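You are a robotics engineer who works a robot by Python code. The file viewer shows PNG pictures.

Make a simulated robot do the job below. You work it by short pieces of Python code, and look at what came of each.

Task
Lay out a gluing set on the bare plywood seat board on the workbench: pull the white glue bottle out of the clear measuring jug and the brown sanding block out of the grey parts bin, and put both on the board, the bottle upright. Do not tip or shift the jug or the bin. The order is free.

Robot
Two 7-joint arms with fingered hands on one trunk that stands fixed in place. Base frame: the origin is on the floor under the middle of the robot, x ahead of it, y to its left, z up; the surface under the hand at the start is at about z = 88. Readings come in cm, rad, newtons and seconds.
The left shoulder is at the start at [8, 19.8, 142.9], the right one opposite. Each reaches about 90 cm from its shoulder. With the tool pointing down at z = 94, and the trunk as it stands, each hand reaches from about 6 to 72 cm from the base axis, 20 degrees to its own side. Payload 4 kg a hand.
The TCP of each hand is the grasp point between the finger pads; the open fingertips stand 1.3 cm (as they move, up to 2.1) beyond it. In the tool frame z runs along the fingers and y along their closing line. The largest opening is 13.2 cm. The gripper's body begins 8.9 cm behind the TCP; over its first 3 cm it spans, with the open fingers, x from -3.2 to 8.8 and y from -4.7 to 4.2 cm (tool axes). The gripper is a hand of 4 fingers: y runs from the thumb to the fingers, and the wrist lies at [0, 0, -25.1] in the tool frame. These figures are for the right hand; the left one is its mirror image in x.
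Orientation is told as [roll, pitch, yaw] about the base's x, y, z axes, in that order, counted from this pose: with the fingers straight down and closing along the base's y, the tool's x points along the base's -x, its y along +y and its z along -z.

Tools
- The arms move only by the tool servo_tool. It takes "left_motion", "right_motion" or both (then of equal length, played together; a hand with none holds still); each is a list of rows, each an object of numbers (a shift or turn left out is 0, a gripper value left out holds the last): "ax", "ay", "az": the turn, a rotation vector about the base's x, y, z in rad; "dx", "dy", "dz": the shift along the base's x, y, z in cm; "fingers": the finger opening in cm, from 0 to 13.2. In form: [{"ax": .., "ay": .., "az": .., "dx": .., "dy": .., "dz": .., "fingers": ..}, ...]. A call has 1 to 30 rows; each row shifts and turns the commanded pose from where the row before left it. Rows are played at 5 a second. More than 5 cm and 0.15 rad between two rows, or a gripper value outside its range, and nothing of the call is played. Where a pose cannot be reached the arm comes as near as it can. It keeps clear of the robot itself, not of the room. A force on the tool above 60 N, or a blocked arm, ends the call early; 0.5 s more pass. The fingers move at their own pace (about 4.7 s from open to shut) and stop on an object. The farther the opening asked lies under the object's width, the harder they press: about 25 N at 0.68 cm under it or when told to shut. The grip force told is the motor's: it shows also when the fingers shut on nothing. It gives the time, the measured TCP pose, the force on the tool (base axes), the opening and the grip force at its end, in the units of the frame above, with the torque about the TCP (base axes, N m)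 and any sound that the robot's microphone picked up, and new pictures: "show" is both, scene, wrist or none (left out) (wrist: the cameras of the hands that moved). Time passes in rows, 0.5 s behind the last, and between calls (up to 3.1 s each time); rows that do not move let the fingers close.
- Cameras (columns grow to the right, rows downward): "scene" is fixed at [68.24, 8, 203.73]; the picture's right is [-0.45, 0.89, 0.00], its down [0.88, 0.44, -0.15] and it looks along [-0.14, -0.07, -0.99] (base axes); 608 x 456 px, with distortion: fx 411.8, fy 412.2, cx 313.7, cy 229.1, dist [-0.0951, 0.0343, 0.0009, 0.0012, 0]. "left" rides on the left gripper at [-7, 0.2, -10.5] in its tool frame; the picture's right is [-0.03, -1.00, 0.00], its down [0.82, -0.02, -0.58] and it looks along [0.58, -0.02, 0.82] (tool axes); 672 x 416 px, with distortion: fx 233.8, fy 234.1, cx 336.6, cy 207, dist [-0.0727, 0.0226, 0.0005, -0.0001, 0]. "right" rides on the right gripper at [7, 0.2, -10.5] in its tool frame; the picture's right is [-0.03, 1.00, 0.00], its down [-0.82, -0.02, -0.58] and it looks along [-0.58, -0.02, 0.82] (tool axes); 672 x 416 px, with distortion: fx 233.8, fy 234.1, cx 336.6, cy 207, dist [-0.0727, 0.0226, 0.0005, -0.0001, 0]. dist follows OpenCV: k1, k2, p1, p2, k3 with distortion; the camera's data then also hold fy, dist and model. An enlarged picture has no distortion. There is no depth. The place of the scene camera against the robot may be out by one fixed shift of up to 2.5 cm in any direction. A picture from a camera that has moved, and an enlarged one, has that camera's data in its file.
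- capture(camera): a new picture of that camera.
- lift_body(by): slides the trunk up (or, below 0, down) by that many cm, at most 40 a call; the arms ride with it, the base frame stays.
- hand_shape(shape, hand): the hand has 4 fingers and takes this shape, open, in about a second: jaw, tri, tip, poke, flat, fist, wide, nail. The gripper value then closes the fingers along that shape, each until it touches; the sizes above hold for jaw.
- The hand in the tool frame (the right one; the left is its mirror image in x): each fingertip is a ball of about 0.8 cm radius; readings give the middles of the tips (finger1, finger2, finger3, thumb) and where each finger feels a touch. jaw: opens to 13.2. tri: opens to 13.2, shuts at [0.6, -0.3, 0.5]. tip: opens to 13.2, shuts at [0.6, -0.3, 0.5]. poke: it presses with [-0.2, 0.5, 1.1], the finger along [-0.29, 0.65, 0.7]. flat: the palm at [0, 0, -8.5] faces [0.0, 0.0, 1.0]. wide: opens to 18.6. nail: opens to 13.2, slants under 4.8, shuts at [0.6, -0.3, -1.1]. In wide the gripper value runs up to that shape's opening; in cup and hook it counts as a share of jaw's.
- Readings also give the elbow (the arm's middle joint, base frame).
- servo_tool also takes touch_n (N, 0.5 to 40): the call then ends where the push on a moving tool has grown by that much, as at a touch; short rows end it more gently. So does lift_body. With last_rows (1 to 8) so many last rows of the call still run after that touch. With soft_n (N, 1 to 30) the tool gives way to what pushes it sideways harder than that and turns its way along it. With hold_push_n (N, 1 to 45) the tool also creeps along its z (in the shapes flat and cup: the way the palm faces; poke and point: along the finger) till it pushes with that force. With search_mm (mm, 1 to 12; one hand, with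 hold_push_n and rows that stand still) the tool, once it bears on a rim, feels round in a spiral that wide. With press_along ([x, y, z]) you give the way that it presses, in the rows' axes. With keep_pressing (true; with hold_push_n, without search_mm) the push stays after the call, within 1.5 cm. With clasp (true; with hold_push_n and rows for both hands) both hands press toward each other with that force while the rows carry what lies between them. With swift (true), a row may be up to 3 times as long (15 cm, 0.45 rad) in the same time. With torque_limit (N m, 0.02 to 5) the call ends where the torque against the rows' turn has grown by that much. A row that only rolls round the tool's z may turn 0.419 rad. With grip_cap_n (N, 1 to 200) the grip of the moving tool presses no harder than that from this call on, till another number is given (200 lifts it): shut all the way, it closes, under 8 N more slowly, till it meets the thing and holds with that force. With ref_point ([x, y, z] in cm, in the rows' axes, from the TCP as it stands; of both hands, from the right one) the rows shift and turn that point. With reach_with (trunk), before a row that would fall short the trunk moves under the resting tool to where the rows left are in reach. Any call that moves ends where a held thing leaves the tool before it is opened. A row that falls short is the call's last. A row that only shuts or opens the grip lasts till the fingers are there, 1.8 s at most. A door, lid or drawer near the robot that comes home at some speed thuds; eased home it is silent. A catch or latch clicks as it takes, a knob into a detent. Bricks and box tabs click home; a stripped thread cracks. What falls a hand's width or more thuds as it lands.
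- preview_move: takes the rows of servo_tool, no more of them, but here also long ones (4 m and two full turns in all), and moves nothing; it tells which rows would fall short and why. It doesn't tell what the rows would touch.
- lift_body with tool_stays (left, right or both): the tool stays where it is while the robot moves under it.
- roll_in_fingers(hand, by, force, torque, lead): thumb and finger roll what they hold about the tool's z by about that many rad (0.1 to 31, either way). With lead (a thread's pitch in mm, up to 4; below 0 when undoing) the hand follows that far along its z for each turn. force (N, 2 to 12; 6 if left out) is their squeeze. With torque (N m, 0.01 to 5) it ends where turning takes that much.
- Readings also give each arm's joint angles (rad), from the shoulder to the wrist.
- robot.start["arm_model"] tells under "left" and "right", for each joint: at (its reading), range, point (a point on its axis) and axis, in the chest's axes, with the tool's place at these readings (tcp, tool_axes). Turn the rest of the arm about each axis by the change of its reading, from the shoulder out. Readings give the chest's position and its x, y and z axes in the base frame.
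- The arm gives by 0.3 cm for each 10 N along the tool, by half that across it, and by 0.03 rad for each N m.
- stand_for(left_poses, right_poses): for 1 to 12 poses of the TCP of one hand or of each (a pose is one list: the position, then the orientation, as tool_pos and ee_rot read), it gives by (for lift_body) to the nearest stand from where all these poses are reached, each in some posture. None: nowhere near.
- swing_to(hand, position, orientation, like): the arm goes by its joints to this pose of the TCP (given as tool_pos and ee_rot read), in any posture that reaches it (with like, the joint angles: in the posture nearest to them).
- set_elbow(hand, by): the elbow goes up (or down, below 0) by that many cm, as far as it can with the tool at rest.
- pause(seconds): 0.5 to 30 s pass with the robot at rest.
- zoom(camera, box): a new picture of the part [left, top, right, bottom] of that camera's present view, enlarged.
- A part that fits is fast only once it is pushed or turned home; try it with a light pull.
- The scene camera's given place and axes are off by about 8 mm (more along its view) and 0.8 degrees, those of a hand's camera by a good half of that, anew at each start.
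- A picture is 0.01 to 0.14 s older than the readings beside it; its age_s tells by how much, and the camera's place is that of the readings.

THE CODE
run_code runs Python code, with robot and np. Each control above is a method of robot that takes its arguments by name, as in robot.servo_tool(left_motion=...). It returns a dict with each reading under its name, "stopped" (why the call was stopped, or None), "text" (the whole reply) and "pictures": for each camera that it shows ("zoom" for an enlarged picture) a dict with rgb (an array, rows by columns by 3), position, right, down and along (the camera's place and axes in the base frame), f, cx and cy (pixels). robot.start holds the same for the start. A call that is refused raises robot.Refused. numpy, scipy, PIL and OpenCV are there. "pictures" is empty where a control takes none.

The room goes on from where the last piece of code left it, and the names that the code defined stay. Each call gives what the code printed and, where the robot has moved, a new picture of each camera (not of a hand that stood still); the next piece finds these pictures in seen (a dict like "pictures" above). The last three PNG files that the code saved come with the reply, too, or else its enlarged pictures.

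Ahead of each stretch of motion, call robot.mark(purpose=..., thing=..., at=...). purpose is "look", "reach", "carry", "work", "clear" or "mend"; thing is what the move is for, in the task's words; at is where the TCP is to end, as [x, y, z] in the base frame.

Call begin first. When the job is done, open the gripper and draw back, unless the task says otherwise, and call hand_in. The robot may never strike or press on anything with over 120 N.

Request:
begin()

```text
The code runs in /workdir/runs/start0.
time: 0.0
left_tool_pos: [35.12, 16.49, 107.77]
left_ee_rot: [0.002, 0.001, 0.001]
left_ft_force: [0.2, 0.1, 0.8]
left_wrist_torque: [-0.04, 0.01, 0.02]
left_opening: 13.21
left_finger_force: 0.0
left_shape: jaw
left_fingertips: [[-1.76, 7.44, 0.54], [1.83, 7.5, 0.48], [1.86, -7.47, 0.43], [-1.77, -7.45, 0.54]]
left_joint angles: [-0.113, -0.991, 1.59, 1.459, 1.857, 2.848, -2.742]
left_elbow: [6.22, 20.08, 121.72]
right_tool_pos: [57.99, -56.14, 114.73]
right_ee_rot: [0.002, 0.003, 0.001]
right_ft_force: [-0.8, -0.3, 0.0]
right_wrist_torque: [-0.01, -0.01, -0.01]
right_opening: 13.16
right_finger_force: 0.1
right_shape: jaw
right_fingertips: [[1.75, 7.34, 0.48], [-1.82, 7.36, 0.59], [-1.74, -7.41, 0.47], [1.86, -7.42, 0.47]]
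right_joint angles: [0.63, 1.168, -0.079, 0.873, 2.103, 2.569, -0.099]
right_elbow: [33.84, -38.63, 131.7]
trunk travel left (down, up): [-83.8, 0.2]
chest position: [0.35, -0.15, 142.93]
chest axes: [[1.0, 0.0, -0.0021], [0.0, 1.0, 0.0013], [0.0021, -0.0013, 1.0]]
at 0 s; pictures: scene, right, left
```

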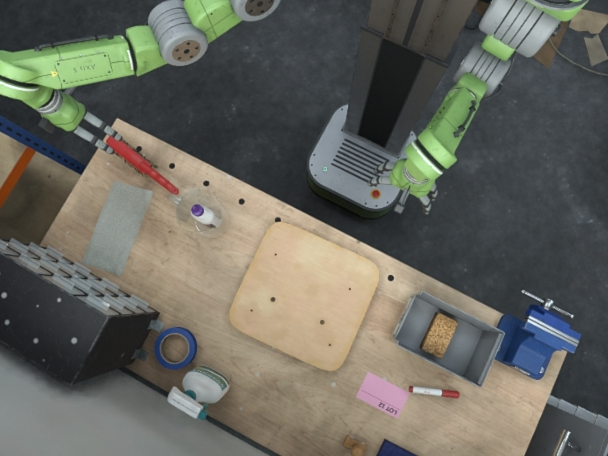

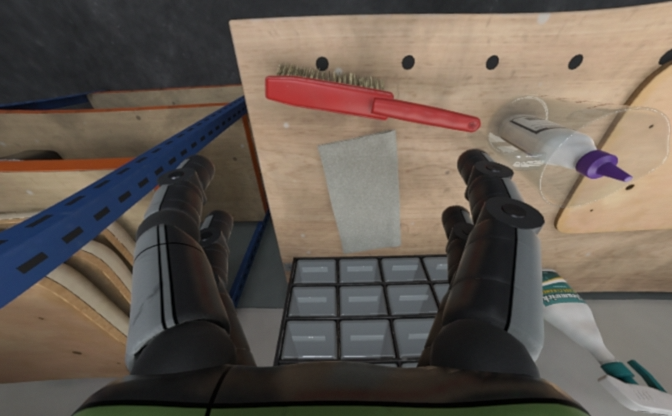

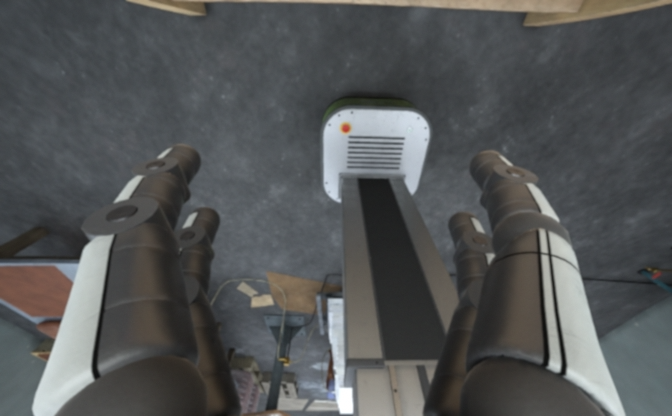

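```python
import numpy as np, cv2
from PIL import Image
S=robot.start
print(S.keys())
for k,p in S['pictures'].items():
    print(k,{a:(b if a!='rgb' else b.shape) for a,b in p.items()})
print(S['arm_model'])
z1=robot.zoom(camera='scene',box=[150,160,260,260])
z2=robot.zoom(camera='scene',box=[380,275,520,400])
z3=robot.zoom(camera='right',box=[470,70,672,230])
for z in (z1,z2,z3):
    p=z['pictures']['zoom'];print({a:(b if a!='rgb' else b.shape) for a,b in p.items()})
```

```text
dict_keys(['stopped', 'text', 'time', 'left_tool_pos', 'left_ee_rot', 'left_ft_force', 'left_wrist_torque', 'left_opening', 'left_finger_force', 'left_shape', 'left_fingertips', 'left_joint angles', 'left_elbow', 'right_tool_pos', 'right_ee_rot', 'right_ft_force', 'right_wrist_torque', 'right_opening', 'right_finger_force', 'right_shape', 'right_fingertips', 'right_joint angles', 'right_elbow', 'trunk travel left (down, up)', 'chest position', 'chest axes', 'pictures', 'arm_model'])
scene {'position': array([ 68.24,   8.  , 203.73]), 'right': array([-0.4493,  0.8934,  0.    ]), 'down': array([ 0.8829,  0.4441, -0.1523]), 'along': array([-0.1361, -0.0684, -0.9883]), 'f': 411.8, 'cx': 313.7, 'cy': 229.1, 'fy': 412.2, 'dist': array([-0.0951,  0.0343,  0.0009,  0.0012,  0.    ]), 'model': 'radial', 'age_s': 0.11, 'rgb': (456, 608, 3)}
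right {'position': array([ 50.99, -56.08, 125.28]), 'right': array([0.0263, 0.9997, 0.001 ]), 'down': array([ 0.816 , -0.022 ,  0.5778]), 'along': array([ 0.5776, -0.0143, -0.8162]), 'f': 233.8, 'cx': 336.6, 'cy': 207.0, 'fy': 234.1, 'dist': array([-0.0727,  0.0226,  0.0005, -0.0001,  0.    ]), 'model': 'radial', 'age_s': 0.099, 'rgb': (416, 672, 3)}
left {'position': array([ 42.  ,  16.81, 118.15]), 'right': array([ 2.580e-02, -9.997e-01, -4.000e-04]), 'down': array([-0.8152, -0.0213,  0.5788]), 'along': array([-0.5787, -0.0146, -0.8155]), 'f': 233.8, 'cx': 336.6, 'cy': 207.0, 'fy': 234.1, 'dist': array([-0.0727,  0.0226,  0.0005, -0.0001,  0.    ]), 'model': 'radial', 'age_s': 0.107, 'rgb': (416, 672, 3)}
{'left': {'at': [-0.1131, -0.9917, 1.59087, 1.45962, 1.8572, 2.8489, -2.74191], 'range': [[-1.8675, 1.8675], [-1.15192, 2.16421], [-0.45379, 1.65806], [0.03491, 2.56563], [-2.86234, 2.86234], [-2.86234, 2.86234], [-3.00197, 3.00197]], 'point': [[7.68, 19.95, 10.01], [7.7, 19.93, 0.01], [-6.25, 21.51, -9.22], [6.15, 20.09, -21.03], [16.39, 18.92, -19.61], [34.58, 16.87, -9.84], [34.6, 16.86, -16.84]], 'axis': [[-0.0021, 0.0013, 1.0], [-0.1129, -0.9936, 0.001], [-0.1129, -0.9936, 0.001], [-0.1129, -0.9936, 0.001], [-0.8767, 0.0991, -0.4708], [-0.7993, 0.3376, 0.4971], [-0.0033, 0.0013, 1.0]], 'slides': [False, False, False, False, False, False, False], 'tcp': [34.66, 16.83, -34.97], 'tool_axes': [[-1.0, 0.0, -0.0033], [0.0, 1.0, -0.0013], [0.0033, -0.0013, -1.0]]}, 'right': {'at': [0.63041, 1.1678, -0.07906, 0.87336, 2.10277, 2.56965, -0.09861], 'range': [[-1.8675, 1.8675], [-1.15192, 2.16421], [-0.45379, 1.65806], [0.03491, 2.56563], [-2.86234, 2.86234], [-2.86234, 2.86234], [-3.00197, 3.00197]], 'point': [[7.68, -19.56, 10.06], [7.7, -19.57, 0.05], [20.19, -28.69, -6.49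], [33.57, -38.45, -11.05], [41.97, -44.58, -10.63], [57.45, -55.87, -2.67], [57.47, -55.88, -9.67]], 'axis': [[0.0021, -0.0013, -1.0], [-0.5894, -0.8078, -0.0002], [-0.5894, -0.8078, -0.0002], [-0.5894, -0.8078, -0.0002], [0.746, -0.5444, 0.3836], [0.8634, -0.0861, -0.4972], [0.0033, -0.0015, -1.0]], 'slides': [False, False, False, False, False, False, False], 'tcp': [57.53, -55.91, -27.8], 'tool_axes': [[-1.0, 0.0001, -0.0033], [0.0001, 1.0, -0.0015], [0.0033, -0.0015, -1.0]]}}
{'position': array([ 68.24,   8.  , 203.73]), 'right': array([-0.4493,  0.8934,  0.    ]), 'down': array([ 0.8829,  0.4441, -0.1523]), 'along': array([-0.1361, -0.0684, -0.9883]), 'f': 1840.0, 'cx': 796.9, 'cy': 314.3, 'age_s': 0.11, 'rgb': (454, 608, 3)}
{'position': array([ 68.24,   8.  , 203.73]), 'right': array([-0.4493,  0.8934,  0.    ]), 'down': array([ 0.8829,  0.4441, -0.1523]), 'along': array([-0.1361, -0.0684, -0.9883]), 'f': 1433.4, 'cx': -183.0, 'cy': -160.3, 'age_s': 0.11, 'rgb': (454, 608, 3)}
{'position': array([ 50.99, -56.08, 125.28]), 'right': array([0.0263, 0.9997, 0.001 ]), 'down': array([ 0.816 , -0.022 ,  0.5778]), 'along': array([ 0.5776, -0.0143, -0.8162]), 'f': 573.0, 'cx': -212.3, 'cy': 356.8, 'age_s': 0.099, 'rgb': (416, 672, 3)}
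at 0 s; pictures: 002_zoom.png, 003_zoom.png, 004_zoom.png
```

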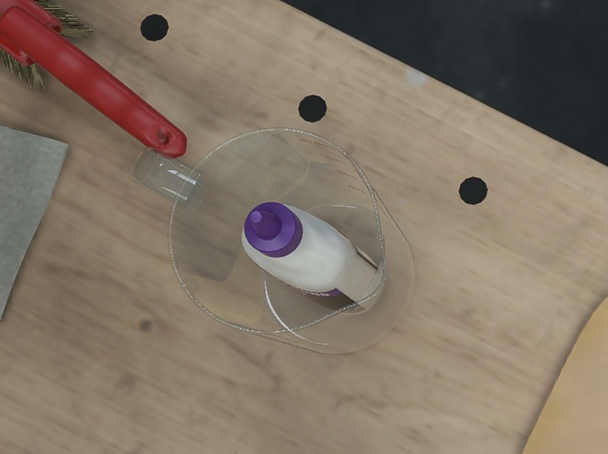

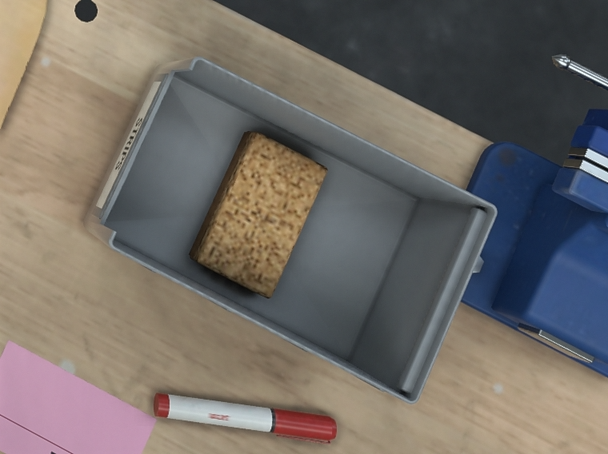

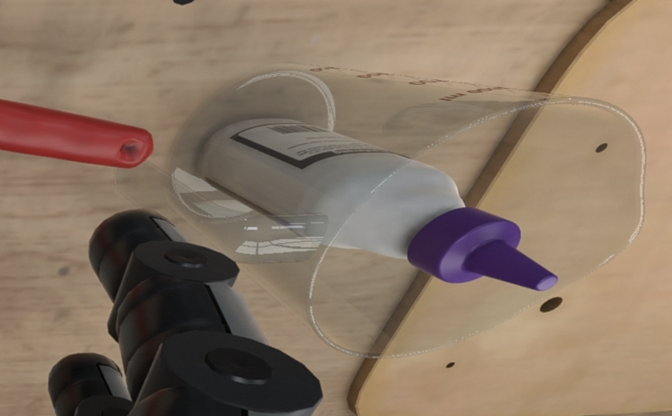

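```python
from scipy.spatial.transform import Rotation as Rot
def ray(p,u,v):
    fy=p.get('fy',p['f'])
    if 'dist' in p and p['dist'] is not None:
        K=np.array([[p['f'],0,p['cx']],[0,fy,p['cy']],[0,0,1]])
        x,y=cv2.undistortPointsIter(np.array([[[u,v]]],float),K,np.array(p['dist'],float),None,None,(3,100,1e-9))[0,0]
    else:
        x,y=(u-p['cx'])/p['f'],(v-p['cy'])/fy
    d=x*np.array(p['right'])+y*np.array(p['down'])+np.array(p['along'])
    return np.array(p['position'],float),d/np.linalg.norm(d)
def onz(p,u,v,z):
    o,d=ray(p,u,v);return o+d*(z-o[2])/d[2]
def tri(*rs):
    A=np.zeros((3,3));b=np.zeros(3)
    for o,d in rs:
        M=np.eye(3)-np.outer(d,d);A+=M;b+=M@o
    x=np.linalg.solve(A,b)
    return x.round(2),[round(float(np.linalg.norm(np.cross(x-o,d))),2) for o,d in rs]
def proj(p,X):
    X=np.atleast_2d(np.array(X,float))-p['position']
    c=np.stack([X@p['right'],X@p['down'],X@p['along']],1)
    K=np.array([[p['f'],0,p['cx']],[0,p.get('fy',p['f']),p['cy']],[0,0,1]])
    return cv2.projectPoints(c,np.zeros(3),np.zeros(3),K,np.array(p.get('dist',np.zeros(5)),float))[0][:,0]
P=lambda z:z['pictures']['zoom']
Z1,Z2,Z3=P(z1),P(z2),P(z3)
sc=S['pictures']['scene'];r0=S['pictures']['right']
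print('tip',tri(ray(Z1,256,216),ray(Z3,548,282)))
print('cap top',tri(ray(Z1,269,226),ray(Z3,487,254)))
print('brush hole',tri(ray(Z1,163,138),ray(Z3,132,151)))
print('hole',tri(ray(Z1,154,27),ray(r0,408,62)))
print('hole',tri(ray(Z1,312,108),ray(r0,492,62)))
print('hole',tri(ray(Z1,473,190),ray(r0,575.5,61.5)))
print('corner',tri(ray(sc,117,118),ray(r0,229,20)))
print('board hole',tri(ray(sc,275.5,254.5),ray(Z3,601,148)))
print('board hole',tri(ray(sc,273,299),ray(Z3,551,304)))
print('board hole',tri(ray(sc,251,310),ray(Z3,450,365)))
z4=robot.zoom(camera='scene',box=[210,205,400,385])
z5=robot.zoom(camera='right',box=[480,80,660,215])
z6=robot.zoom(camera='right',box=[220,0,620,160])
Z4,Z5,Z6=P(z4),P(z5),P(z6)
```

```text
tip (array([ 62.63, -27.3 , 105.71]), [0.53, 0.53])
cap top (array([ 62.63, -27.24, 103.28]), [0.56, 0.56])
brush hole (array([ 60.39, -38.6 ,  94.93]), [0.52, 0.52])
hole (array([ 53.58, -46.14,  87.38]), [0.57, 0.57])
hole (array([ 53.66, -34.16,  87.64]), [0.64, 0.64])
hole (array([ 53.73, -22.22,  87.8 ]), [0.68, 0.68])
corner (array([ 47.73, -70.91,  85.33]), [0.47, 0.47])
board hole (array([62.95, -6.11, 88.89]), [0.71, 0.71])
board hole (array([74.21, -0.98, 88.93]), [0.72, 0.72])
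board hole (array([79.6 , -4.95, 89.02]), [0.75, 0.75])
at 0 s; pictures: 005_zoom.png, 006_zoom.png, 007_zoom.png
```

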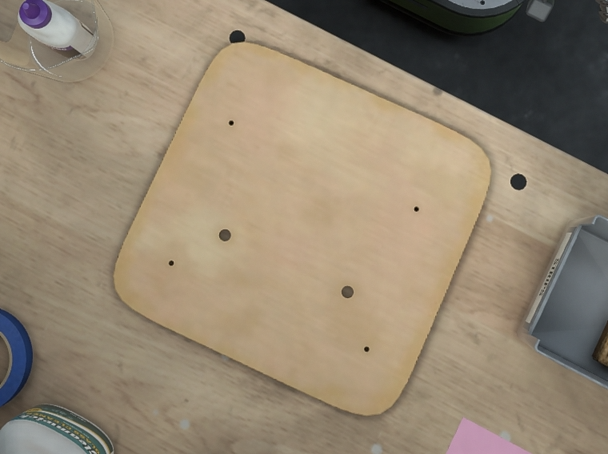

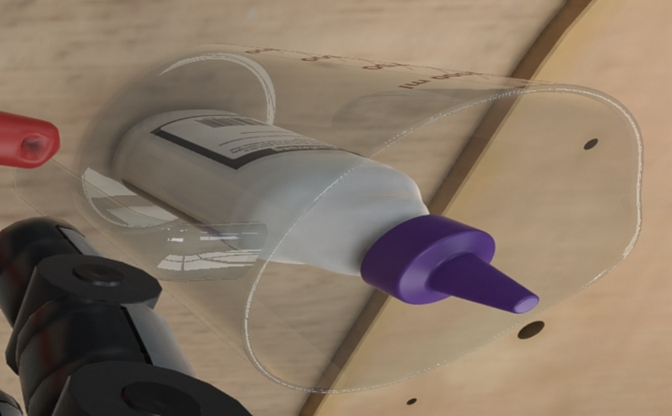

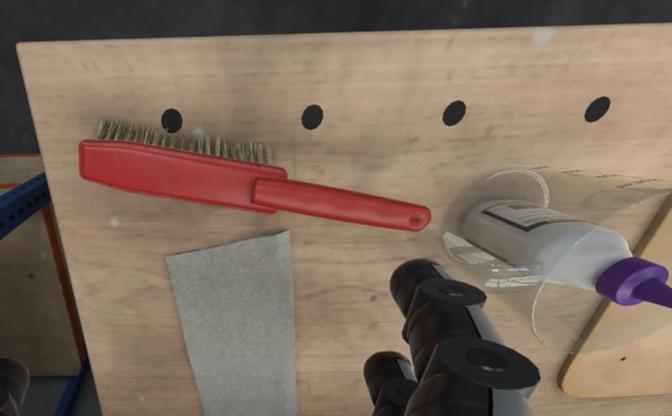

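```python
R0=np.diag([-1.,1,-1])
def Rtool(rpy): return Rot.from_euler('xyz',rpy).as_matrix()@R0
def tips(r,h): return np.array(r[h+'_tool_pos'])+np.array(r[h+'_fingertips'])@Rtool(r[h+'_ee_rot']).T
def draw(p,pts,name,s=1.5,lines=None):
    im=cv2.resize(np.ascontiguousarray(p['rgb']),None,fx=s,fy=s,interpolation=cv2.INTER_CUBIC)
    if pts is not None and len(pts):
        for q in proj(p,pts):
            cv2.circle(im,(int((q[0]+.5)*s),int((q[1]+.5)*s)),3,(255,0,0),-1)
    for L in (lines or []):
        q=((proj(p,L)+.5)*s).astype(np.int32)
        cv2.polylines(im,[q],False,(0,255,0),1,cv2.LINE_AA)
    Image.fromarray(im).save(name)
Z7=P(robot.zoom(camera='scene',box=[360,140,460,220]))
Z8=P(robot.zoom(camera='scene',box=[40,90,140,170]))
draw(Z7,tips(S,'left'),'a.png');draw(Z8,tips(S,'right'),'b.png')
print(tips(S,'left'),tips(S,'right'))
print(proj(Z7,tips(S,'left'))*1.5,proj(Z8,tips(S,'right'))*1.5)
```

```text
[[ 36.87203206  23.93282087 107.24312133]
 [ 33.28203589  23.98911079 107.30683118]
 [ 33.26702604   9.01901823 107.32692109]
 [ 36.89689224   9.04286807 107.21333137]] [[ 56.23127185 -48.80080974 114.26993304]
 [ 59.8009039  -48.77702014 114.14926377]
 [ 59.73594589 -63.54730294 114.23996314]
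 [ 56.13597383 -63.5609029  114.25074312]]
[[631.28878995 550.4910647 ]
 [685.05966095 441.38300137]
 [213.09320364 214.51308674]
 [159.52634637 324.4416037 ]] [[723.16690436 387.52577493]
 [661.72068539 495.50818837]
 [222.76598965 272.86827449]
 [288.47224803 167.78905402]]
at 0 s; pictures: a.png, b.png
```

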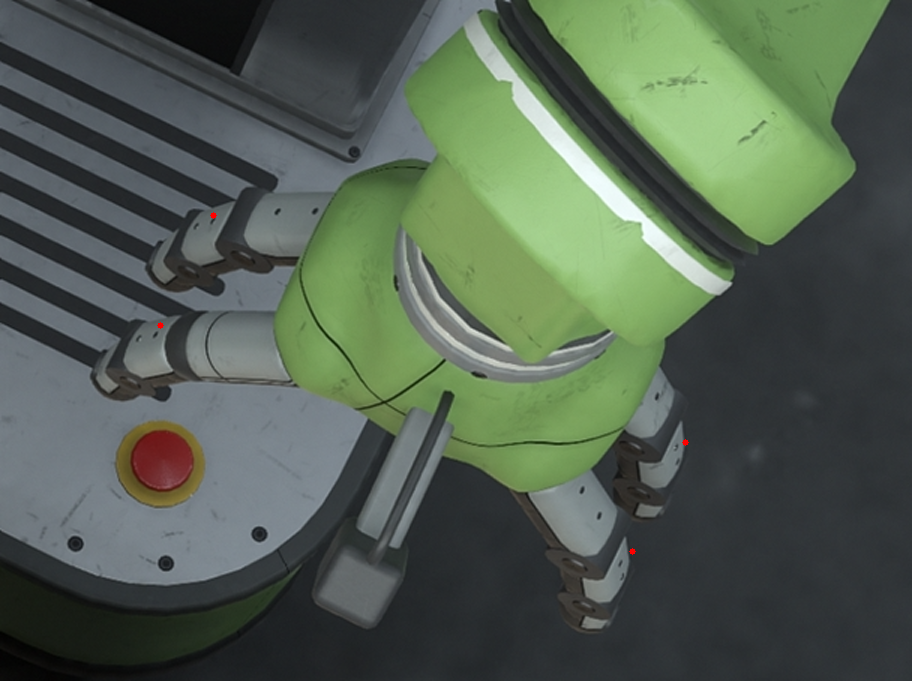

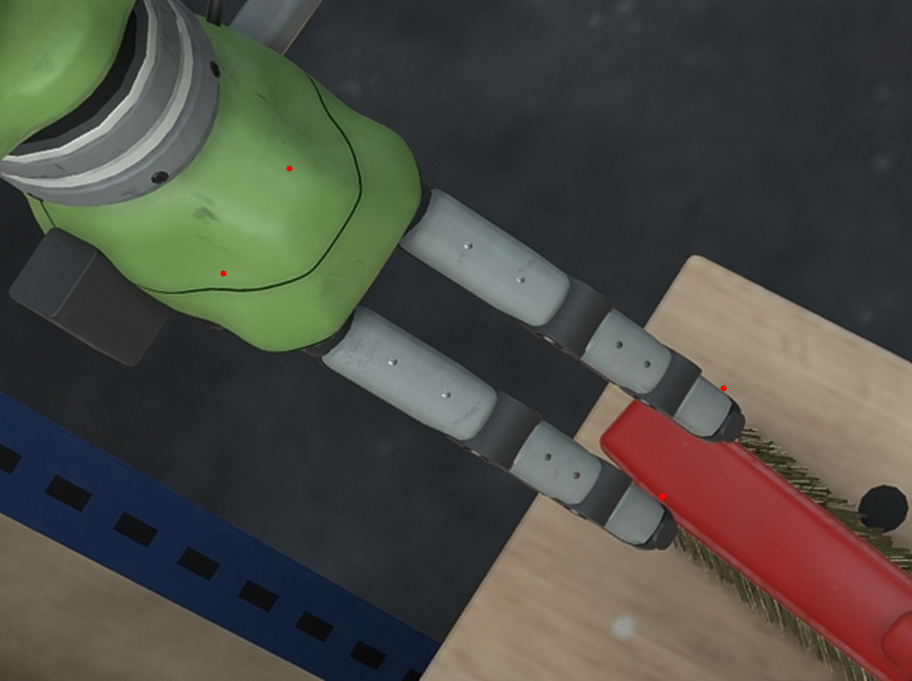

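```python
from scipy.optimize import least_squares
def corr(p,c):  # c: shift (camera axes) and rotvec (camera axes)
    M=np.stack([p['right'],p['down'],p['along']],1)
    q=dict(p);q['position']=np.array(p['position'])+M@c[:3]
    M2=M@Rot.from_rotvec(c[3:6]).as_matrix()
    q['right'],q['down'],q['along']=M2.T
    return q
tl,tr=tips(S,'left'),tips(S,'right')
k=lambda u,v:(u/1.5-.5,v/1.5-.5)
known=[('scene',Z7,k(589,609),tl[0]),('scene',Z7,k(641,497),tl[1]),('scene',Z7,k(170,268),tl[2]),('scene',Z7,k(115,377),tl[3]),('scene',Z8,k(719,417),tr[0]),('scene',Z8,k(652,525),tr[1])]
pts={'tip':[('scene',Z1,(256,216)),('right',Z5,(527,303))],
'bh':[('scene',Z1,(163,138)),('right',Z6,(418,218))],
'h1':[('scene',Z1,(154,27)),('right',Z6,(312,117))],
'h2':[('scene',Z1,(312,108)),('right',Z6,(454,113))],
'h3':[('scene',Z1,(473,190)),('right',Z6,(597,109))],
'h0':[('scene',Z8,k(884,508)),('right',Z6,(171,121))],
'cor':[('scene',Z8,k(693,253)),('right',Z6,(16,42))],
'b1':[('scene',Z4,(231,123)),('right',Z5,(590.5,143.5))],
'b2':[('scene',Z4,(224.5,235)),('right',Z5,(531,329.5))],
'b3':[('scene',Z4,(171,263)),('right',Z5,(411,401))]}
def bundle(pts,known,table=('h0','h1','h2','h3','cor')):
    names=list(pts)
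    x0=np.concatenate([np.zeros(18),[88.]]+[tri(*[ray(p,*uv) for c,p,uv in pts[n]])[0] for n in names])
    ci={'scene':0,'right':6,'left':12}
    def ang(c,p,uv,X,x,sig):
        q=corr(p,x[ci[c]:ci[c]+6]);o,d=ray(q,*uv);e=(X-o)/np.linalg.norm(X-o)
        return list((e-d)/sig)
    def f(x):
        r=list(x[:3]/1.5)+list(x[3:6]/.012)+list(x[6:9]/.35)+list(x[9:12]/.006)+list(x[12:15]/.35)+list(x[15:18]/.006)+[(x[18]-88)/.6]
        for c,p,uv,X in known:r+=ang(c,p,uv,X,x,.0015 if c=='scene' else .008)
        for i,n in enumerate(names):
            X=x[19+3*i:22+3*i]
            for c,p,uv in pts[n]:r+=ang(c,p,uv,X,x,.001 if c=='scene' else .003)
            if n in table:r.append((X[2]-x[18])/.05)
        return np.array(r)
    s=least_squares(f,x0);x=s.x
    print('cost',s.cost,'table',x[18]);print(x[:18].reshape(3,6).round(4))
    X={n:x[19+3*i:22+3*i] for i,n in enumerate(names)}
    for n in X:print(n,X[n].round(2))
    return {c:x[i:i+6] for c,i in ci.items()},X
C,X=bundle(pts,known)
cs=lambda p:corr(p,C['scene']);cr=lambda p:corr(p,C['right']);cl=lambda p:corr(p,C['left'])
print('board',[onz(cs(Z4),*uv,89.3).round(1) for uv in [(228,44),(488,153),(385,412),(117,295)]])
for z in (91,93,95):print('block',z,[onz(cs(Z2),*uv,z).round(1) for uv in [(255,131),(327,168),(271,297),(198,262)]])
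for z in (96,98,100,102):print('bin rim',z,[onz(cs(Z2),*uv,z).round(1) for uv in [(198,58),(497,207),(414,403),(110,243)]])
print('bin floor',[onz(cs(Z2),*uv,88.3).round(1) for uv in [(174,77),(417,198),(349,360)]])
```

```text
cost 4.078437629892924 table 87.9520238075103
[[ 1.1355e+00 -2.4040e-01 -1.0400e+00  9.5000e-03 -1.0000e-04 -1.1700e-02]
 [-2.4100e-02  3.5900e-02 -2.4900e-02 -4.0000e-04  1.8000e-03 -1.4000e-03]
 [-0.0000e+00  0.0000e+00  0.0000e+00  0.0000e+00  0.0000e+00 -0.0000e+00]]
tip [ 62.01 -27.24 105.82]
bh [ 59.7  -38.6   95.19]
h1 [ 53.03 -46.14  87.95]
h2 [ 53.03 -34.14  87.95]
h3 [ 53.01 -22.12  87.95]
h0 [ 53.01 -58.15  87.95]
cor [ 47.59 -69.85  87.95]
b1 [62.14 -5.87 88.93]
b2 [73.52 -0.58 88.9 ]
b3 [78.95 -4.41 88.84]
board [array([ 54.3, -10.4,  89.3]), array([51.8, 21.5, 89.3]), array([82.2, 23.8, 89.3]), array([84.7, -8. , 89.3])]
block 91 [array([55.7, 41.5, 91. ]), array([55.7, 47.6, 91. ]), array([66.5, 47.7, 91. ]), array([66.7, 41.7, 91. ])]
block 93 [array([56. , 40.9, 93. ]), array([55.9, 46.9, 93. ]), array([66.5, 47. , 93. ]), array([66.8, 41.1, 93. ])]
block 95 [array([56.2, 40.3, 95. ]), array([56.2, 46.2, 95. ]), array([66.6, 46.4, 95. ]), array([66.8, 40.5, 95. ])]
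bin rim 96 [array([53.3, 34. , 96. ]), array([53.1, 58.2, 96. ]), array([68.5, 58.3, 96. ]), array([68.5, 33.9, 96. ])]
bin rim 98 [array([53.6, 33.5, 98. ]), array([53.3, 57.3, 98. ]), array([68.5, 57.4, 98. ]), array([68.5, 33.5, 98. ])]
bin rim 100 [array([ 53.9,  33.1, 100. ]), array([ 53.6,  56.4, 100. ]), array([ 68.5,  56.5, 100. ]), array([ 68.5,  33. , 100. ])]
bin rim 102 [array([ 54.1,  32.6, 102. ]), array([ 53.9,  55.5, 102. ]), array([ 68.5,  55.5, 102. ]), array([ 68.5,  32.5, 102. ])]
bin floor [array([54.6, 34.7, 88.3]), array([54.3, 55.8, 88.3]), array([68. , 56. , 88.3])]
at 0 s; pictures: none, as the robot has not moved
```

```python
def circ(c,r,n=60):
    t=np.linspace(0,2*np.pi,n);return np.stack([c[0]+r*np.cos(t),c[1]+r*np.sin(t),c[2]+0*t],1)
obs=[(cs(Z1),uv) for uv in [(280,128),(169,235),(255,333),(384,245),(200,163),(350,155),(200,305)]]+[(cr(Z5),uv) for uv in [(246,330),(310,392),(560,88),(450,108),(320,192)]]
s=least_squares(lambda x:[np.linalg.norm(onz(p,*uv,x[2])[:2]-x[:2])-x[3] for p,uv in obs],[62,-27,101,5.5]);print('rim',s.x,s.fun.round(2))
rim=s.x
Z9=P(robot.zoom(camera='scene',box=[175,190,235,240]))
b=np.array([62.0,-27.22])
L=[circ(rim[:3],rim[3]),circ([*b,103.0],1.55),circ([*b,101.3],1.55),circ([*b,88],4.6)]
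draw(cs(Z9),[[*b,105.8],[*b,88.3]],'a.png',lines=L);draw(cr(Z5),[[*b,105.8],[*b,88.3]],'b.png',lines=L)
Z10=P(robot.zoom(camera='scene',box=[400,300,480,365]));draw(Z10,None,'c.png')
print(robot.stand_for(left_poses=[[60,44,90,0,-0.15,0],[60,44,108,0,-0.15,0],[64,13,91,0,-0.15,0]],right_poses=[[62,-27.2,102,0,0,0],[62,-27.2,120,0,0,0],[65,0,103,0,0,0]])['text'])
```

```text
rim [ 62.03516665 -27.01184184 102.4181298    6.00191933] [ 0.04  0.08 -0.09  0.19  0.03 -0.01 -0.1   0.    0.03 -0.23 -0.02  0.06]
by: None
at 0 s; pictures: scene, a.png, b.png, c.png
```

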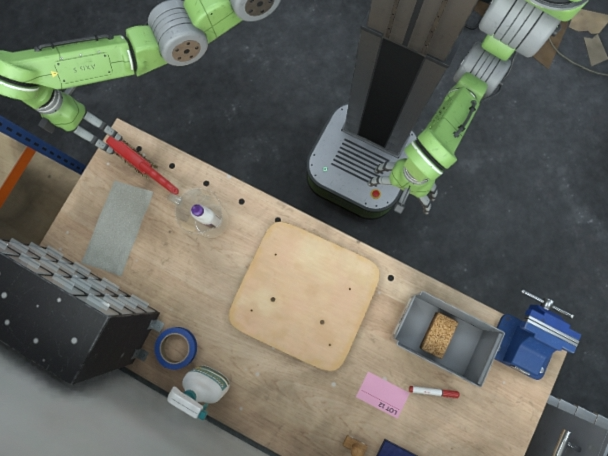

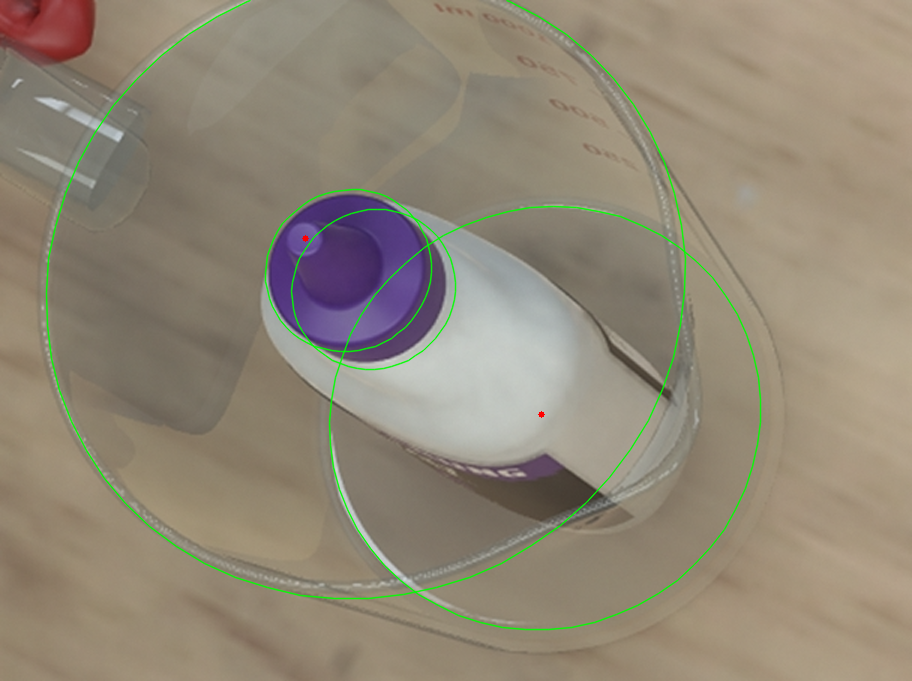

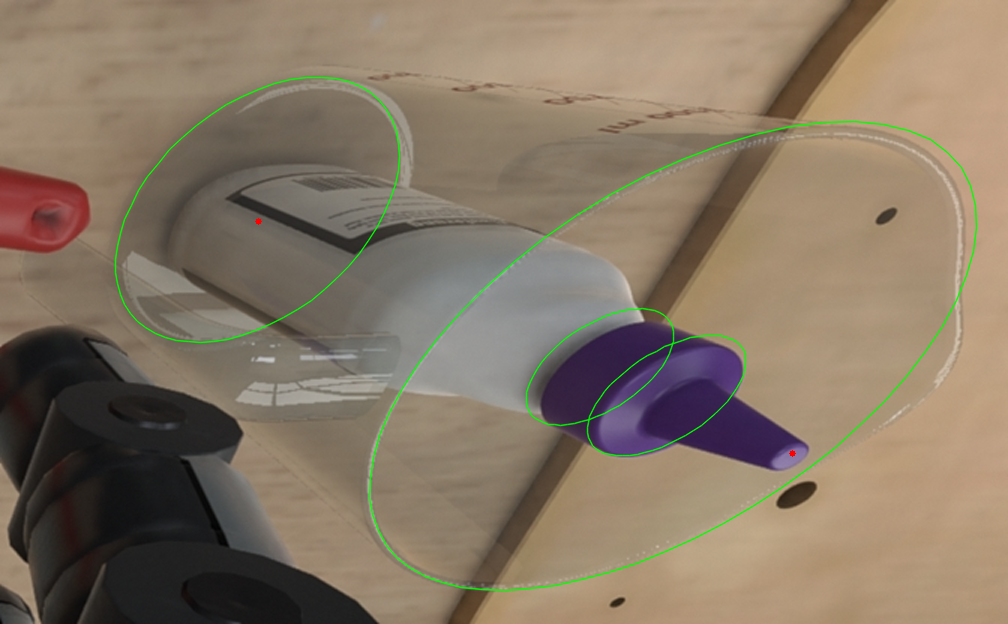

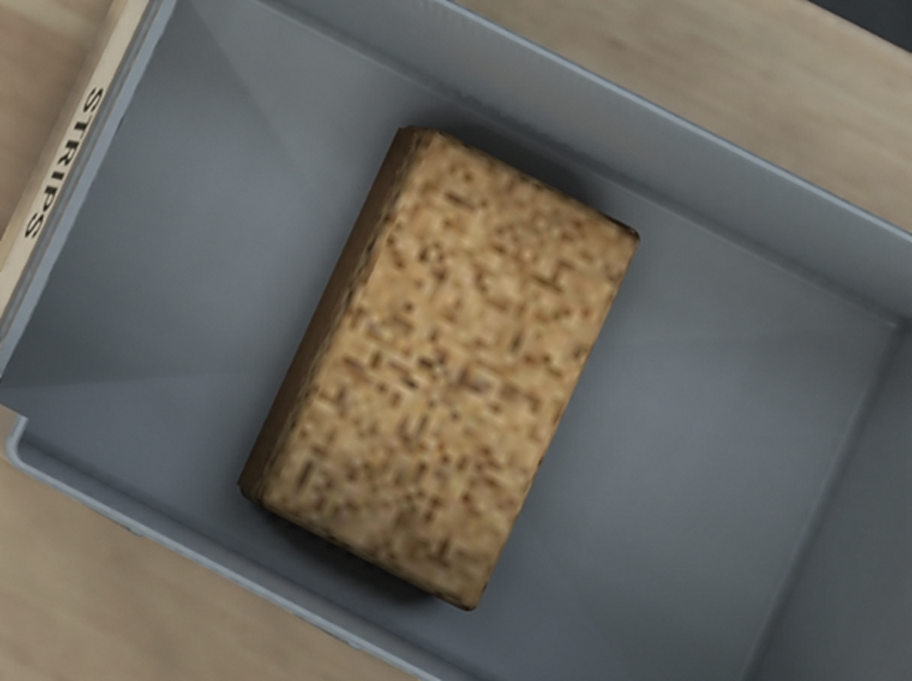

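```python
print('R',robot.stand_for(right_poses=[[62,-27.2,102,0,0,0],[62,-27.2,120,0,0,0],[63,-1,103,0,0,0]])['text'])
for ps in ([62,-27.2,102,0,0,0],[62,-27.2,120,0,0,0],[63,-1,103,0,0,0],[63,-1,115,0,0,0]):
    print('R',ps,robot.stand_for(right_poses=[ps])['text'])
for ps in ([60,44,90,0,-0.15,0],[60,44,90,0,0,0],[60,44,108,0,-0.15,0],[64,13,91,0,-0.15,0]):
    print('L',ps,robot.stand_for(left_poses=[ps])['text'])
AM=S['arm_model']
def fk(h,q,full=False):
    m=AM[h];R=np.eye(3);t=np.zeros(3);J=[]
    for i in range(7):
        a=np.array(m['axis'][i]);a=a/np.linalg.norm(a);p=np.array(m['point'][i])
        J.append(R@p+t)
        Ri=Rot.from_rotvec(a*(q[i]-m['at'][i])).as_matrix()
        t=t+R@(p-Ri@p);R=R@Ri
    out=(R@np.array(m['tcp'])+t,R@np.array(m['tool_axes']).T)
    return out+(np.array(J),) if full else out
def ik(h,pos,rpy,q0,dz=0):
    ch=np.array(S['chest position'])+[0,0,dz];Rt=Rtool(rpy);rg=np.array(AM[h]['range'])
    def f(q):
        p,R=fk(h,q);return np.concatenate([p+ch-pos,30*Rot.from_matrix(R@Rt.T).as_rotvec(),.05*(q-q0)])
    s=least_squares(f,np.clip(q0,rg[:,0]+1e-3,rg[:,1]-1e-3),bounds=(rg[:,0],rg[:,1]))
    return s.x.round(2),np.linalg.norm(s.fun[:6]).round(2)
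for dz in (0,-5,-10,-15,-20):
    print(dz)
    for ps in ([60,44,90,0,-0.15,0],[60,44,108,0,-0.15,0],[64,13,91,0,-0.15,0]):print('  L',ik('left',ps[:3],ps[3:],np.array(S['left_joint angles']),dz))
    for ps in ([62,-27.2,102,0,0,0],[62,-27.2,120,0,0,0],[63,-1,103,0,0,0]):print('  R',ik('right',ps[:3],ps[3:],np.array(S['right_joint angles']),dz))
```

```text
R by: 0.0
R [62, -27.2, 102, 0, 0, 0] by: -10.0
R [62, -27.2, 120, 0, 0, 0] by: 0.0
R [63, -1, 103, 0, 0, 0] by: -10.0
R [63, -1, 115, 0, 0, 0] by: 0.0
L [60, 44, 90, 0, -0.15, 0] by: -30.0
L [60, 44, 90, 0, 0, 0] by: -20.0
L [60, 44, 108, 0, -0.15, 0] by: -10.0
L [64, 13, 91, 0, -0.15, 0] by: -20.0
0
  L (array([ 0.47,  0.52,  0.39,  0.59,  2.72,  1.62, -2.53]), np.float64(0.0))
  L (array([ 0.47,  0.44,  0.76,  0.73,  2.39,  2.27, -2.84]), np.float64(0.0))
  L (array([-0.13,  0.42,  0.47,  0.67,  2.61,  1.69, -1.95]), np.float64(0.0))
  R (array([ 0.14,  0.76, -0.1 ,  1.27,  2.15,  2.51,  0.44]), np.float64(0.0))
  R (array([0.14, 0.59, 1.06, 0.41, 1.85, 2.86, 0.14]), np.float64(0.0))
  R (array([-0.33,  0.92, -0.15,  1.07,  2.28,  2.34,  1.03]), np.float64(0.0))
-5
  L (array([ 0.47,  0.45,  0.53,  0.66,  2.64,  1.82, -2.61]), np.float64(0.0))
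  L (array([ 0.47,  0.49,  0.83,  0.72,  2.27,  2.44, -2.95]), np.float64(0.0))
  L (array([-0.13,  0.37,  0.59,  0.74,  2.52,  1.88, -2.04]), np.float64(0.0))
  R (array([0.14, 0.75, 0.03, 1.28, 1.88, 2.83, 0.17]), np.float64(0.0))
  R (array([0.14, 0.71, 1.17, 0.17, 1.85, 2.86, 0.14]), np.float64(0.0))
  R (array([-0.33,  0.95, -0.11,  1.13,  2.09,  2.59,  0.85]), np.float64(0.0))
-10
  L (array([ 0.47,  0.42,  0.64,  0.71,  2.55,  2.  , -2.69]), np.float64(0.0))
  L (array([ 0.47,  0.53,  1.  ,  0.54,  2.22,  2.51, -3.  ]), np.float64(0.0))
  L (array([-0.13,  0.36,  0.68,  0.78,  2.43,  2.06, -2.14]), np.float64(0.0))
  R (array([0.14, 0.56, 0.64, 0.86, 1.85, 2.86, 0.14]), np.float64(0.0))
  R (array([0.14, 0.86, 1.18, 0.03, 1.85, 2.86, 0.14]), np.float64(0.87))
  R (array([-0.33,  0.91,  0.11,  1.04,  1.85,  2.86,  0.6 ]), np.float64(0.0))
-15
  L (array([ 0.47,  0.43,  0.72,  0.73,  2.45,  2.17, -2.78]), np.float64(0.0))
  L (array([ 0.47,  0.62,  1.16,  0.28,  2.22,  2.51, -3.  ]), np.float64(0.0))
  L (array([-0.13,  0.37,  0.75,  0.81,  2.32,  2.24, -2.25]), np.float64(0.0))
  R (array([0.14, 0.55, 0.94, 0.57, 1.85, 2.86, 0.14]), np.float64(0.0))
  R (array([0.14, 1.04, 1.05, 0.03, 1.85, 2.86, 0.14]), np.float64(3.18))
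  R (array([-0.33,  0.82,  0.57,  0.68,  1.85,  2.86,  0.6 ]), np.float64(0.0))
-20
  L (array([ 0.47,  0.46,  0.79,  0.73,  2.34,  2.34, -2.88]), np.float64(0.0))
  L (array([ 0.47,  0.78,  1.23,  0.06,  2.22,  2.51, -3.  ]), np.float64(0.0))
  L (array([-0.13,  0.41,  0.81,  0.81,  2.19,  2.42, -2.38]), np.float64(0.0))
  R (array([0.14, 0.63, 1.11, 0.31, 1.85, 2.86, 0.14]), np.float64(0.0))
  R (array([0.14, 1.81, 0.14, 0.03, 1.85, 2.86, 0.14]), np.float64(4.24))
  R (array([-0.33,  0.88,  0.76,  0.42,  1.85,  2.86,  0.6 ]), np.float64(0.0))
at 0 s; pictures: scene
```

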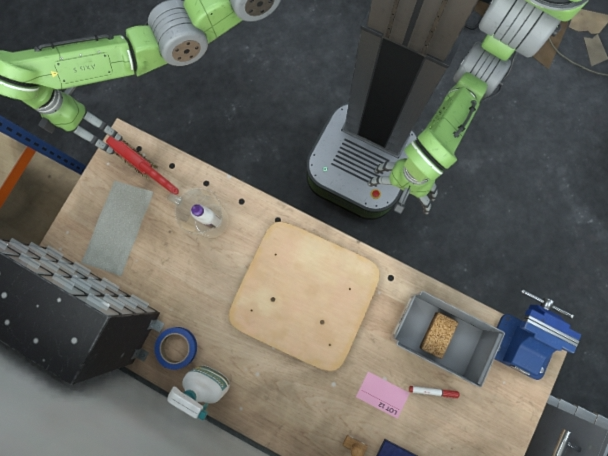

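```python
from scipy.spatial.transform import Slerp
last=S
def rounded(W,rad):
    W=[np.array(w,float) for w in W];out=[W[0]]
    for i in range(1,len(W)-1):
        a,b,c=W[i-1],W[i],W[i+1];la,lc=np.linalg.norm(a-b),np.linalg.norm(c-b)
        r=rad[i-1] if hasattr(rad,'__len__') else rad
        p=b+(a-b)/la*min(r,la*(1 if i==1 else .5));q=b+(c-b)/lc*min(r,lc*(1 if i==len(W)-2 else .5))
        for t in np.linspace(0,1,15):out.append((1-t)**2*p+2*t*(1-t)*b+t*t*q)
    out.append(W[-1]);return np.array(out)
def plan(h,W,rpy=None,fing=None,vmax=3.5,rad=4,n=None,rspan=(0,1),frm=None):
    st=frm or last
    p0=np.array(st[h+'_tool_pos']);Ra=Rot.from_euler('xyz',st[h+'_ee_rot'])
    Rb=Ra if rpy is None else Rot.from_euler('xyz',rpy)
    Pn=rounded([p0]+list(W),rad);s=np.r_[0,np.cumsum(np.linalg.norm(np.diff(Pn,axis=0),axis=1))]
    rv=(Rb*Ra.inv()).as_rotvec()
    if n is None:n=int(np.clip(np.ceil(max(s[-1]/vmax,np.linalg.norm(rv)/.1))+3,3,30))
    i=np.arange(n);v=np.minimum(1,np.minimum(i+1,n-i)/4.);u=np.r_[0,np.cumsum(v)/v.sum()]
    Q=np.stack([np.interp(u*s[-1],s,Pn[:,j]) for j in range(3)],1)
    w=np.clip((u-rspan[0])/(rspan[1]-rspan[0]),0,1)
    rows=[]
    for j in range(n):
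        d=Q[j+1]-Q[j];a=rv*(w[j+1]-w[j])
        r=dict(dx=float(d[0]),dy=float(d[1]),dz=float(d[2]),ax=float(a[0]),ay=float(a[1]),az=float(a[2]))
        if fing is not None:r['fingers']=float(fing)
        rows.append(r)
    return rows
def rep(r,h):
    print('stopped',r['stopped'])
    print('\n'.join(l for l in r['text'].split('\n') if not l.startswith('right_' if h=='left' else 'left_')))
def go(h,rows,**kw):
    global last
    last=robot.servo_tool(**{h+'_motion':rows},**kw);rep(last,h);return last
print([onz(cs(Z10),*k(*uv),88.3).round(2) for uv in [(400,128),(238,485)]])
for z in (91,91.5,92):print([onz(cs(Z10),*k(*uv),z).round(2) for uv in [(437,130),(260,503),(641,232),(474,612)]])
print(robot.preview_move(left_motion=[dict(dx=25.5,dy=28,dz=-2.5,ay=-.2),dict(dz=-14.7),dict(dz=15),dict(dx=3,dy=-20,ay=0),dict(dy=-10,dz=-6),dict(dz=-8.5)])['text'])
print(robot.preview_move(right_motion=[dict(dx=4,dy=28.9,dz=-4),dict(dz=-8),dict(dz=18),dict(dx=2,dy=26),dict(dz=-17)])['text'])
```

```text
[array([55.89, 41.51, 88.3 ]), array([66.55, 41.56, 88.3 ])]
[array([55.75, 41.66, 91.  ]), array([66.73, 41.52, 91.  ]), array([55.68, 47.62, 91.  ]), array([66.66, 47.71, 91.  ])]
[array([55.8 , 41.52, 91.5 ]), array([66.73, 41.38, 91.5 ]), array([55.73, 47.45, 91.5 ]), array([66.66, 47.54, 91.5 ])]
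[array([55.86, 41.37, 92.  ]), array([66.74, 41.23, 92.  ]), array([55.78, 47.28, 92.  ]), array([66.67, 47.37, 92.  ])]
every row is in reach
left fingertips at the last pose, as now bent (base frame): [[65.4, 22.1, 91.0], [61.8, 22.1, 90.3], [61.8, 7.3, 90.3], [65.4, 7.3, 91.0]]
every row is in reach
right fingertips at the last pose, as now bent (base frame): [[62.0, 6.3, 103.3], [65.6, 6.3, 103.3], [65.6, -8.5, 103.3], [62.0, -8.5, 103.3]]
at 0 s; pictures: scene
```

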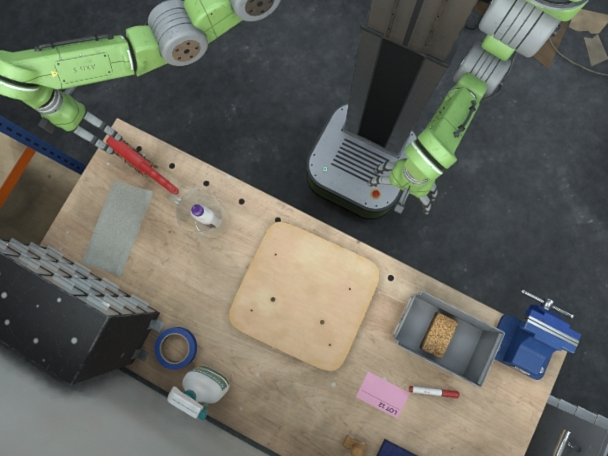

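```python
robot.mark(purpose='reach',thing='brown sanding block',at=[60.7,44.5,90.7])
rows=plan('left',[[60.7,44.5,108],[60.7,44.5,104]],rpy=[0,-.2,0],fing=9,rad=5)
print(robot.preview_move(left_motion=rows)['text'])
go('left',rows)
```

```text
every row is in reach
left fingertips at the last pose, as now bent (base frame): [[62.5, 52.1, 103.9], [58.9, 52.1, 103.2], [58.9, 37.3, 103.2], [62.4, 37.3, 103.9]]
stopped None
time: 4.1
left_tool_pos: [60.47, 44.69, 104.13]
left_ee_rot: [0.004, -0.201, -0.002]
left_ft_force: [-0.3, 0.1, -0.1]
left_wrist_torque: [0.02, -0.01, -0.02]
left_opening: 8.77
left_finger_force: 0.0
left_shape: jaw
left_fingertips: [[-1.83, 5.23, 0.63], [1.74, 5.28, 0.59], [1.8, -5.27, 0.65], [-1.88, -5.4, 0.45]]
left_joint angles: [0.487, 0.358, 0.86, 0.604, 2.566, 2.012, -2.712]
left_elbow: [28.19, 30.63, 124.85]
left joints allow a turn about the tool's z of: [0.349, -5.76]
trunk travel left (down, up): [-83.8, 0.2]
chest position: [0.44, -0.04, 142.85]
chest axes: [[1.0, 0.0, -0.0032], [0.0, 1.0, 0.0005], [0.0032, -0.0005, 1.0]]
at 4 s; pictures: scene, left
```

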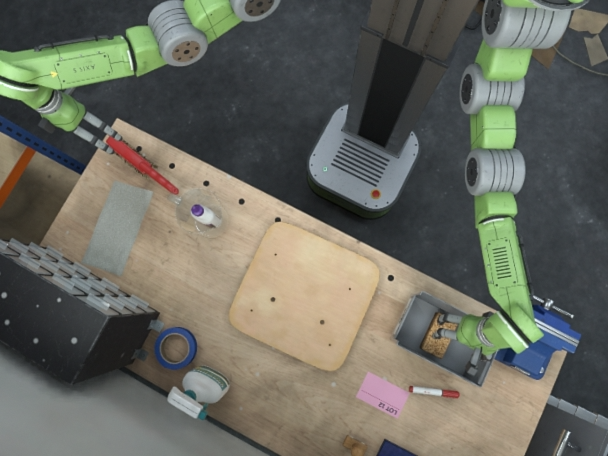

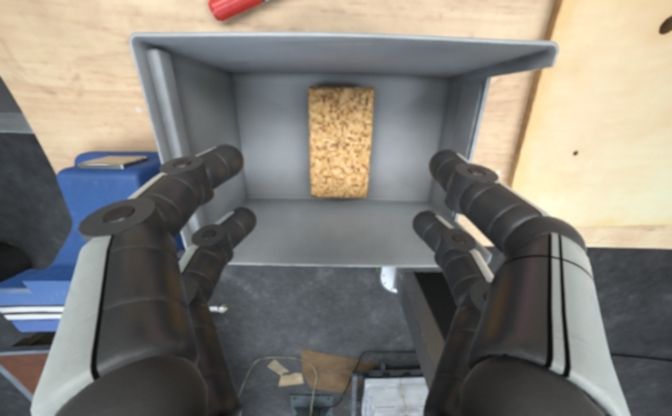

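```python
L1=seen['left'];print(L1['position'])
print('rim far-left',tri(ray(cs(Z2),415,404),ray(L1,129,34)))
print('rim far-right',tri(ray(cs(Z2),109,244),ray(L1,560,41)))
for a,bb in [((437,130),(368,198)),((260,503),(374,87)),((641,232),(310,197)),((474,612),(308,86))]:
    print('block',tri(ray(cs(Z10),*k(*a)),ray(L1,*bb)),onz(L1,*bb,91.3).round(2))
for z in (99,100,101):print(z,onz(L1,340,32,z).round(2),onz(L1,340,37,z).round(2),onz(L1,340,264,z).round(2),onz(L1,340,267,z).round(2))
print('floor',onz(L1,235,74,88.3),onz(L1,447,78,88.3),onz(L1,246,199,88.3))
Z11=P(robot.zoom(camera='left',box=[220,20,460,280]))
```

```text
[ 65.29  44.79 115.69]
rim far-left (array([ 68.61,  55.9 , 101.27]), [0.1, 0.1])
rim far-right (array([ 68.76,  32.72, 101.25]), [0.19, 0.19])
block (array([56.  , 41.18, 92.43]), [0.11, 0.11]) [55.65 40.94 91.3 ]
block (array([66.82, 41.27, 91.91]), [0.09, 0.09]) [66.95 41.2  91.3 ]
block (array([55.74, 47.43, 91.57]), [0.0, 0.0]) [55.63 47.46 91.3 ]
block (array([66.75, 47.31, 92.26]), [0.08, 0.08]) [66.88 47.43 91.3 ]
99 [69.42 44.62 99.  ] [69.16 44.61 99.  ] [52.42 44.13 99.  ] [52.09 44.12 99.  ]
100 [ 69.17  44.63 100.  ] [ 68.93  44.62 100.  ] [ 53.19  44.17 100.  ] [ 52.88  44.16 100.  ]
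101 [ 68.93  44.64 101.  ] [ 68.7   44.63 101.  ] [ 53.96  44.21 101.  ] [ 53.67  44.2  101.  ]
floor [68.1767449  55.42604128 88.3       ] [68.34844318 33.04400797 88.3       ] [54.01060353 55.96983935 88.3       ]
at 4 s; pictures: 030_zoom.png
```

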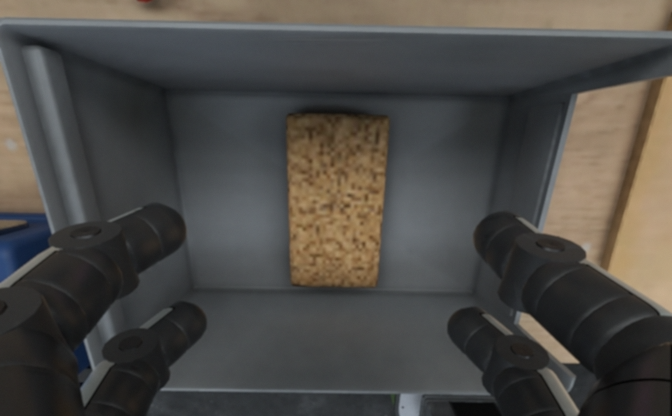

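```python
robot.mark(purpose='reach',thing='brown sanding block',at=[60.7,44.35,90.8])
r=go('left',plan('left',[[60.7,44.35,90.8]],rpy=[0,-.2,0],vmax=2),touch_n=3)
if not r['stopped']:
    r=go('left',[dict(fingers=4.5),dict(),dict()],grip_cap_n=14)
```

```text
stopped None
time: 9.8
left_tool_pos: [60.68, 44.35, 90.75]
left_ee_rot: [-0.005, -0.201, 0.003]
left_ft_force: [-0.8, 0.1, 0.4]
left_wrist_torque: [0.0, -0.03, 0.02]
left_opening: 8.77
left_finger_force: 0.2
left_shape: jaw
left_fingertips: [[-1.83, 5.23, 0.63], [1.74, 5.28, 0.59], [1.8, -5.27, 0.65], [-1.88, -5.4, 0.45]]
left_joint angles: [0.482, 0.463, 0.496, 0.546, 2.775, 1.58, -2.536]
left_elbow: [28.4, 30.52, 121.16]
left joints allow a turn about the tool's z of: [0.524, -5.585]
trunk travel left (down, up): [-83.8, 0.2]
chest position: [0.45, -0.03, 142.85]
chest axes: [[1.0, 0.0, -0.0033], [0.0, 1.0, 0.0004], [0.0033, -0.0004, 1.0]]
stopped None
time: 11.4
left_tool_pos: [60.68, 44.37, 90.77]
left_ee_rot: [-0.004, -0.201, 0.001]
left_ft_force: [-0.5, 0.5, 0.1]
left_mean force: [-0.22, 0.04, 0.03]
left_wrist_torque: [0.0, 0.0, -0.02]
left_opening: 5.71
left_finger_force: 14.0
left_shape: jaw
left_fingertips: [[-1.79, 3.47, 0.52], [1.85, 3.56, 0.44], [1.77, -3.7, 0.53], [-1.77, -3.67, 0.46]]
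left_touch: [[-1.7, 3.01, 0.51], [1.75, 3.03, 0.53], [1.77, -3.19, 0.49], [-1.86, -3.17, 0.47]]
left_joint angles: [0.482, 0.461, 0.496, 0.546, 2.775, 1.58, -2.536]
left_elbow: [28.4, 30.52, 121.16]
left joints allow a turn about the tool's z of: [0.524, -5.585]
trunk travel left (down, up): [-83.8, 0.2]
chest position: [0.45, -0.03, 142.85]
chest axes: [[1.0, 0.0, -0.0033], [0.0, 1.0, 0.0004], [0.0033, -0.0004, 1.0]]
at 11 s; pictures: scene, left
```

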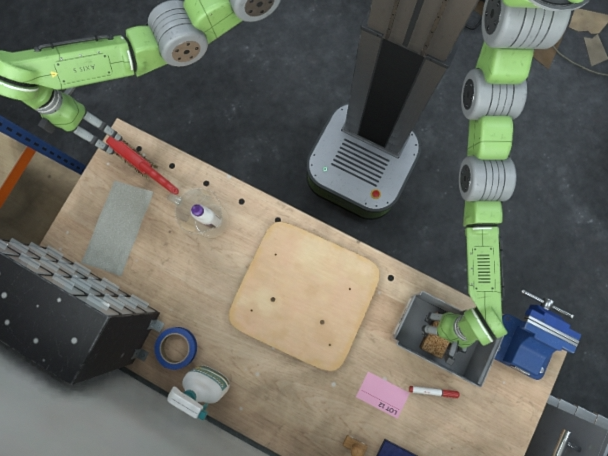

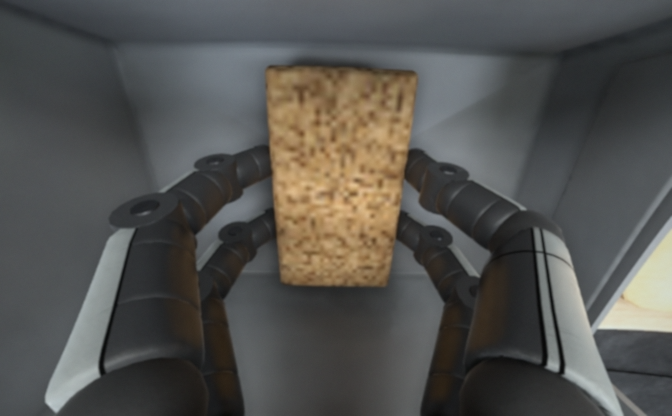

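```python
robot.mark(purpose='carry',thing='brown sanding block',at=[65,13.5,91.5])
rows=plan('left',[[60.7,44.35,107.5],[65,13.5,107.5],[65,13.5,93.2]],rad=[4,9],vmax=3)
print(len(rows),robot.preview_move(left_motion=rows)['text'])
r=go('left',rows)
```

```text
23 every row is in reach
left fingertips at the last pose, as now bent (base frame): [[67.0, 17.0, 93.0], [63.5, 17.0, 92.3], [63.5, 9.8, 92.3], [67.0, 9.8, 93.1]]
stopped None
time: 16.4
left_tool_pos: [65.13, 13.52, 93.12]
left_ee_rot: [-0.007, -0.199, 0.002]
left_ft_force: [-0.6, 0.1, -1.0]
left_wrist_torque: [0.01, -0.02, 0.01]
left_opening: 5.7
left_finger_force: 13.5
left_shape: jaw
left_fingertips: [[-1.79, 3.47, 0.52], [1.85, 3.56, 0.44], [1.77, -3.7, 0.53], [-1.77, -3.67, 0.46]]
left_touch: [[-1.72, 3.05, 0.44], [1.83, 3.03, 0.45], [1.81, -3.22, 0.49], [-1.75, -3.23, 0.51]]
left_joint angles: [-0.115, 0.361, 0.559, 0.702, 2.606, 1.705, -1.974]
left_elbow: [29.23, 17.08, 120.03]
left joints allow a turn about the tool's z of: [1.047, -4.887]
trunk travel left (down, up): [-83.8, 0.2]
chest position: [0.45, -0.2, 142.95]
chest axes: [[1.0, 0.0, -0.0034], [0.0, 1.0, 0.0014], [0.0034, -0.0014, 1.0]]
at 16 s; pictures: scene, left
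```

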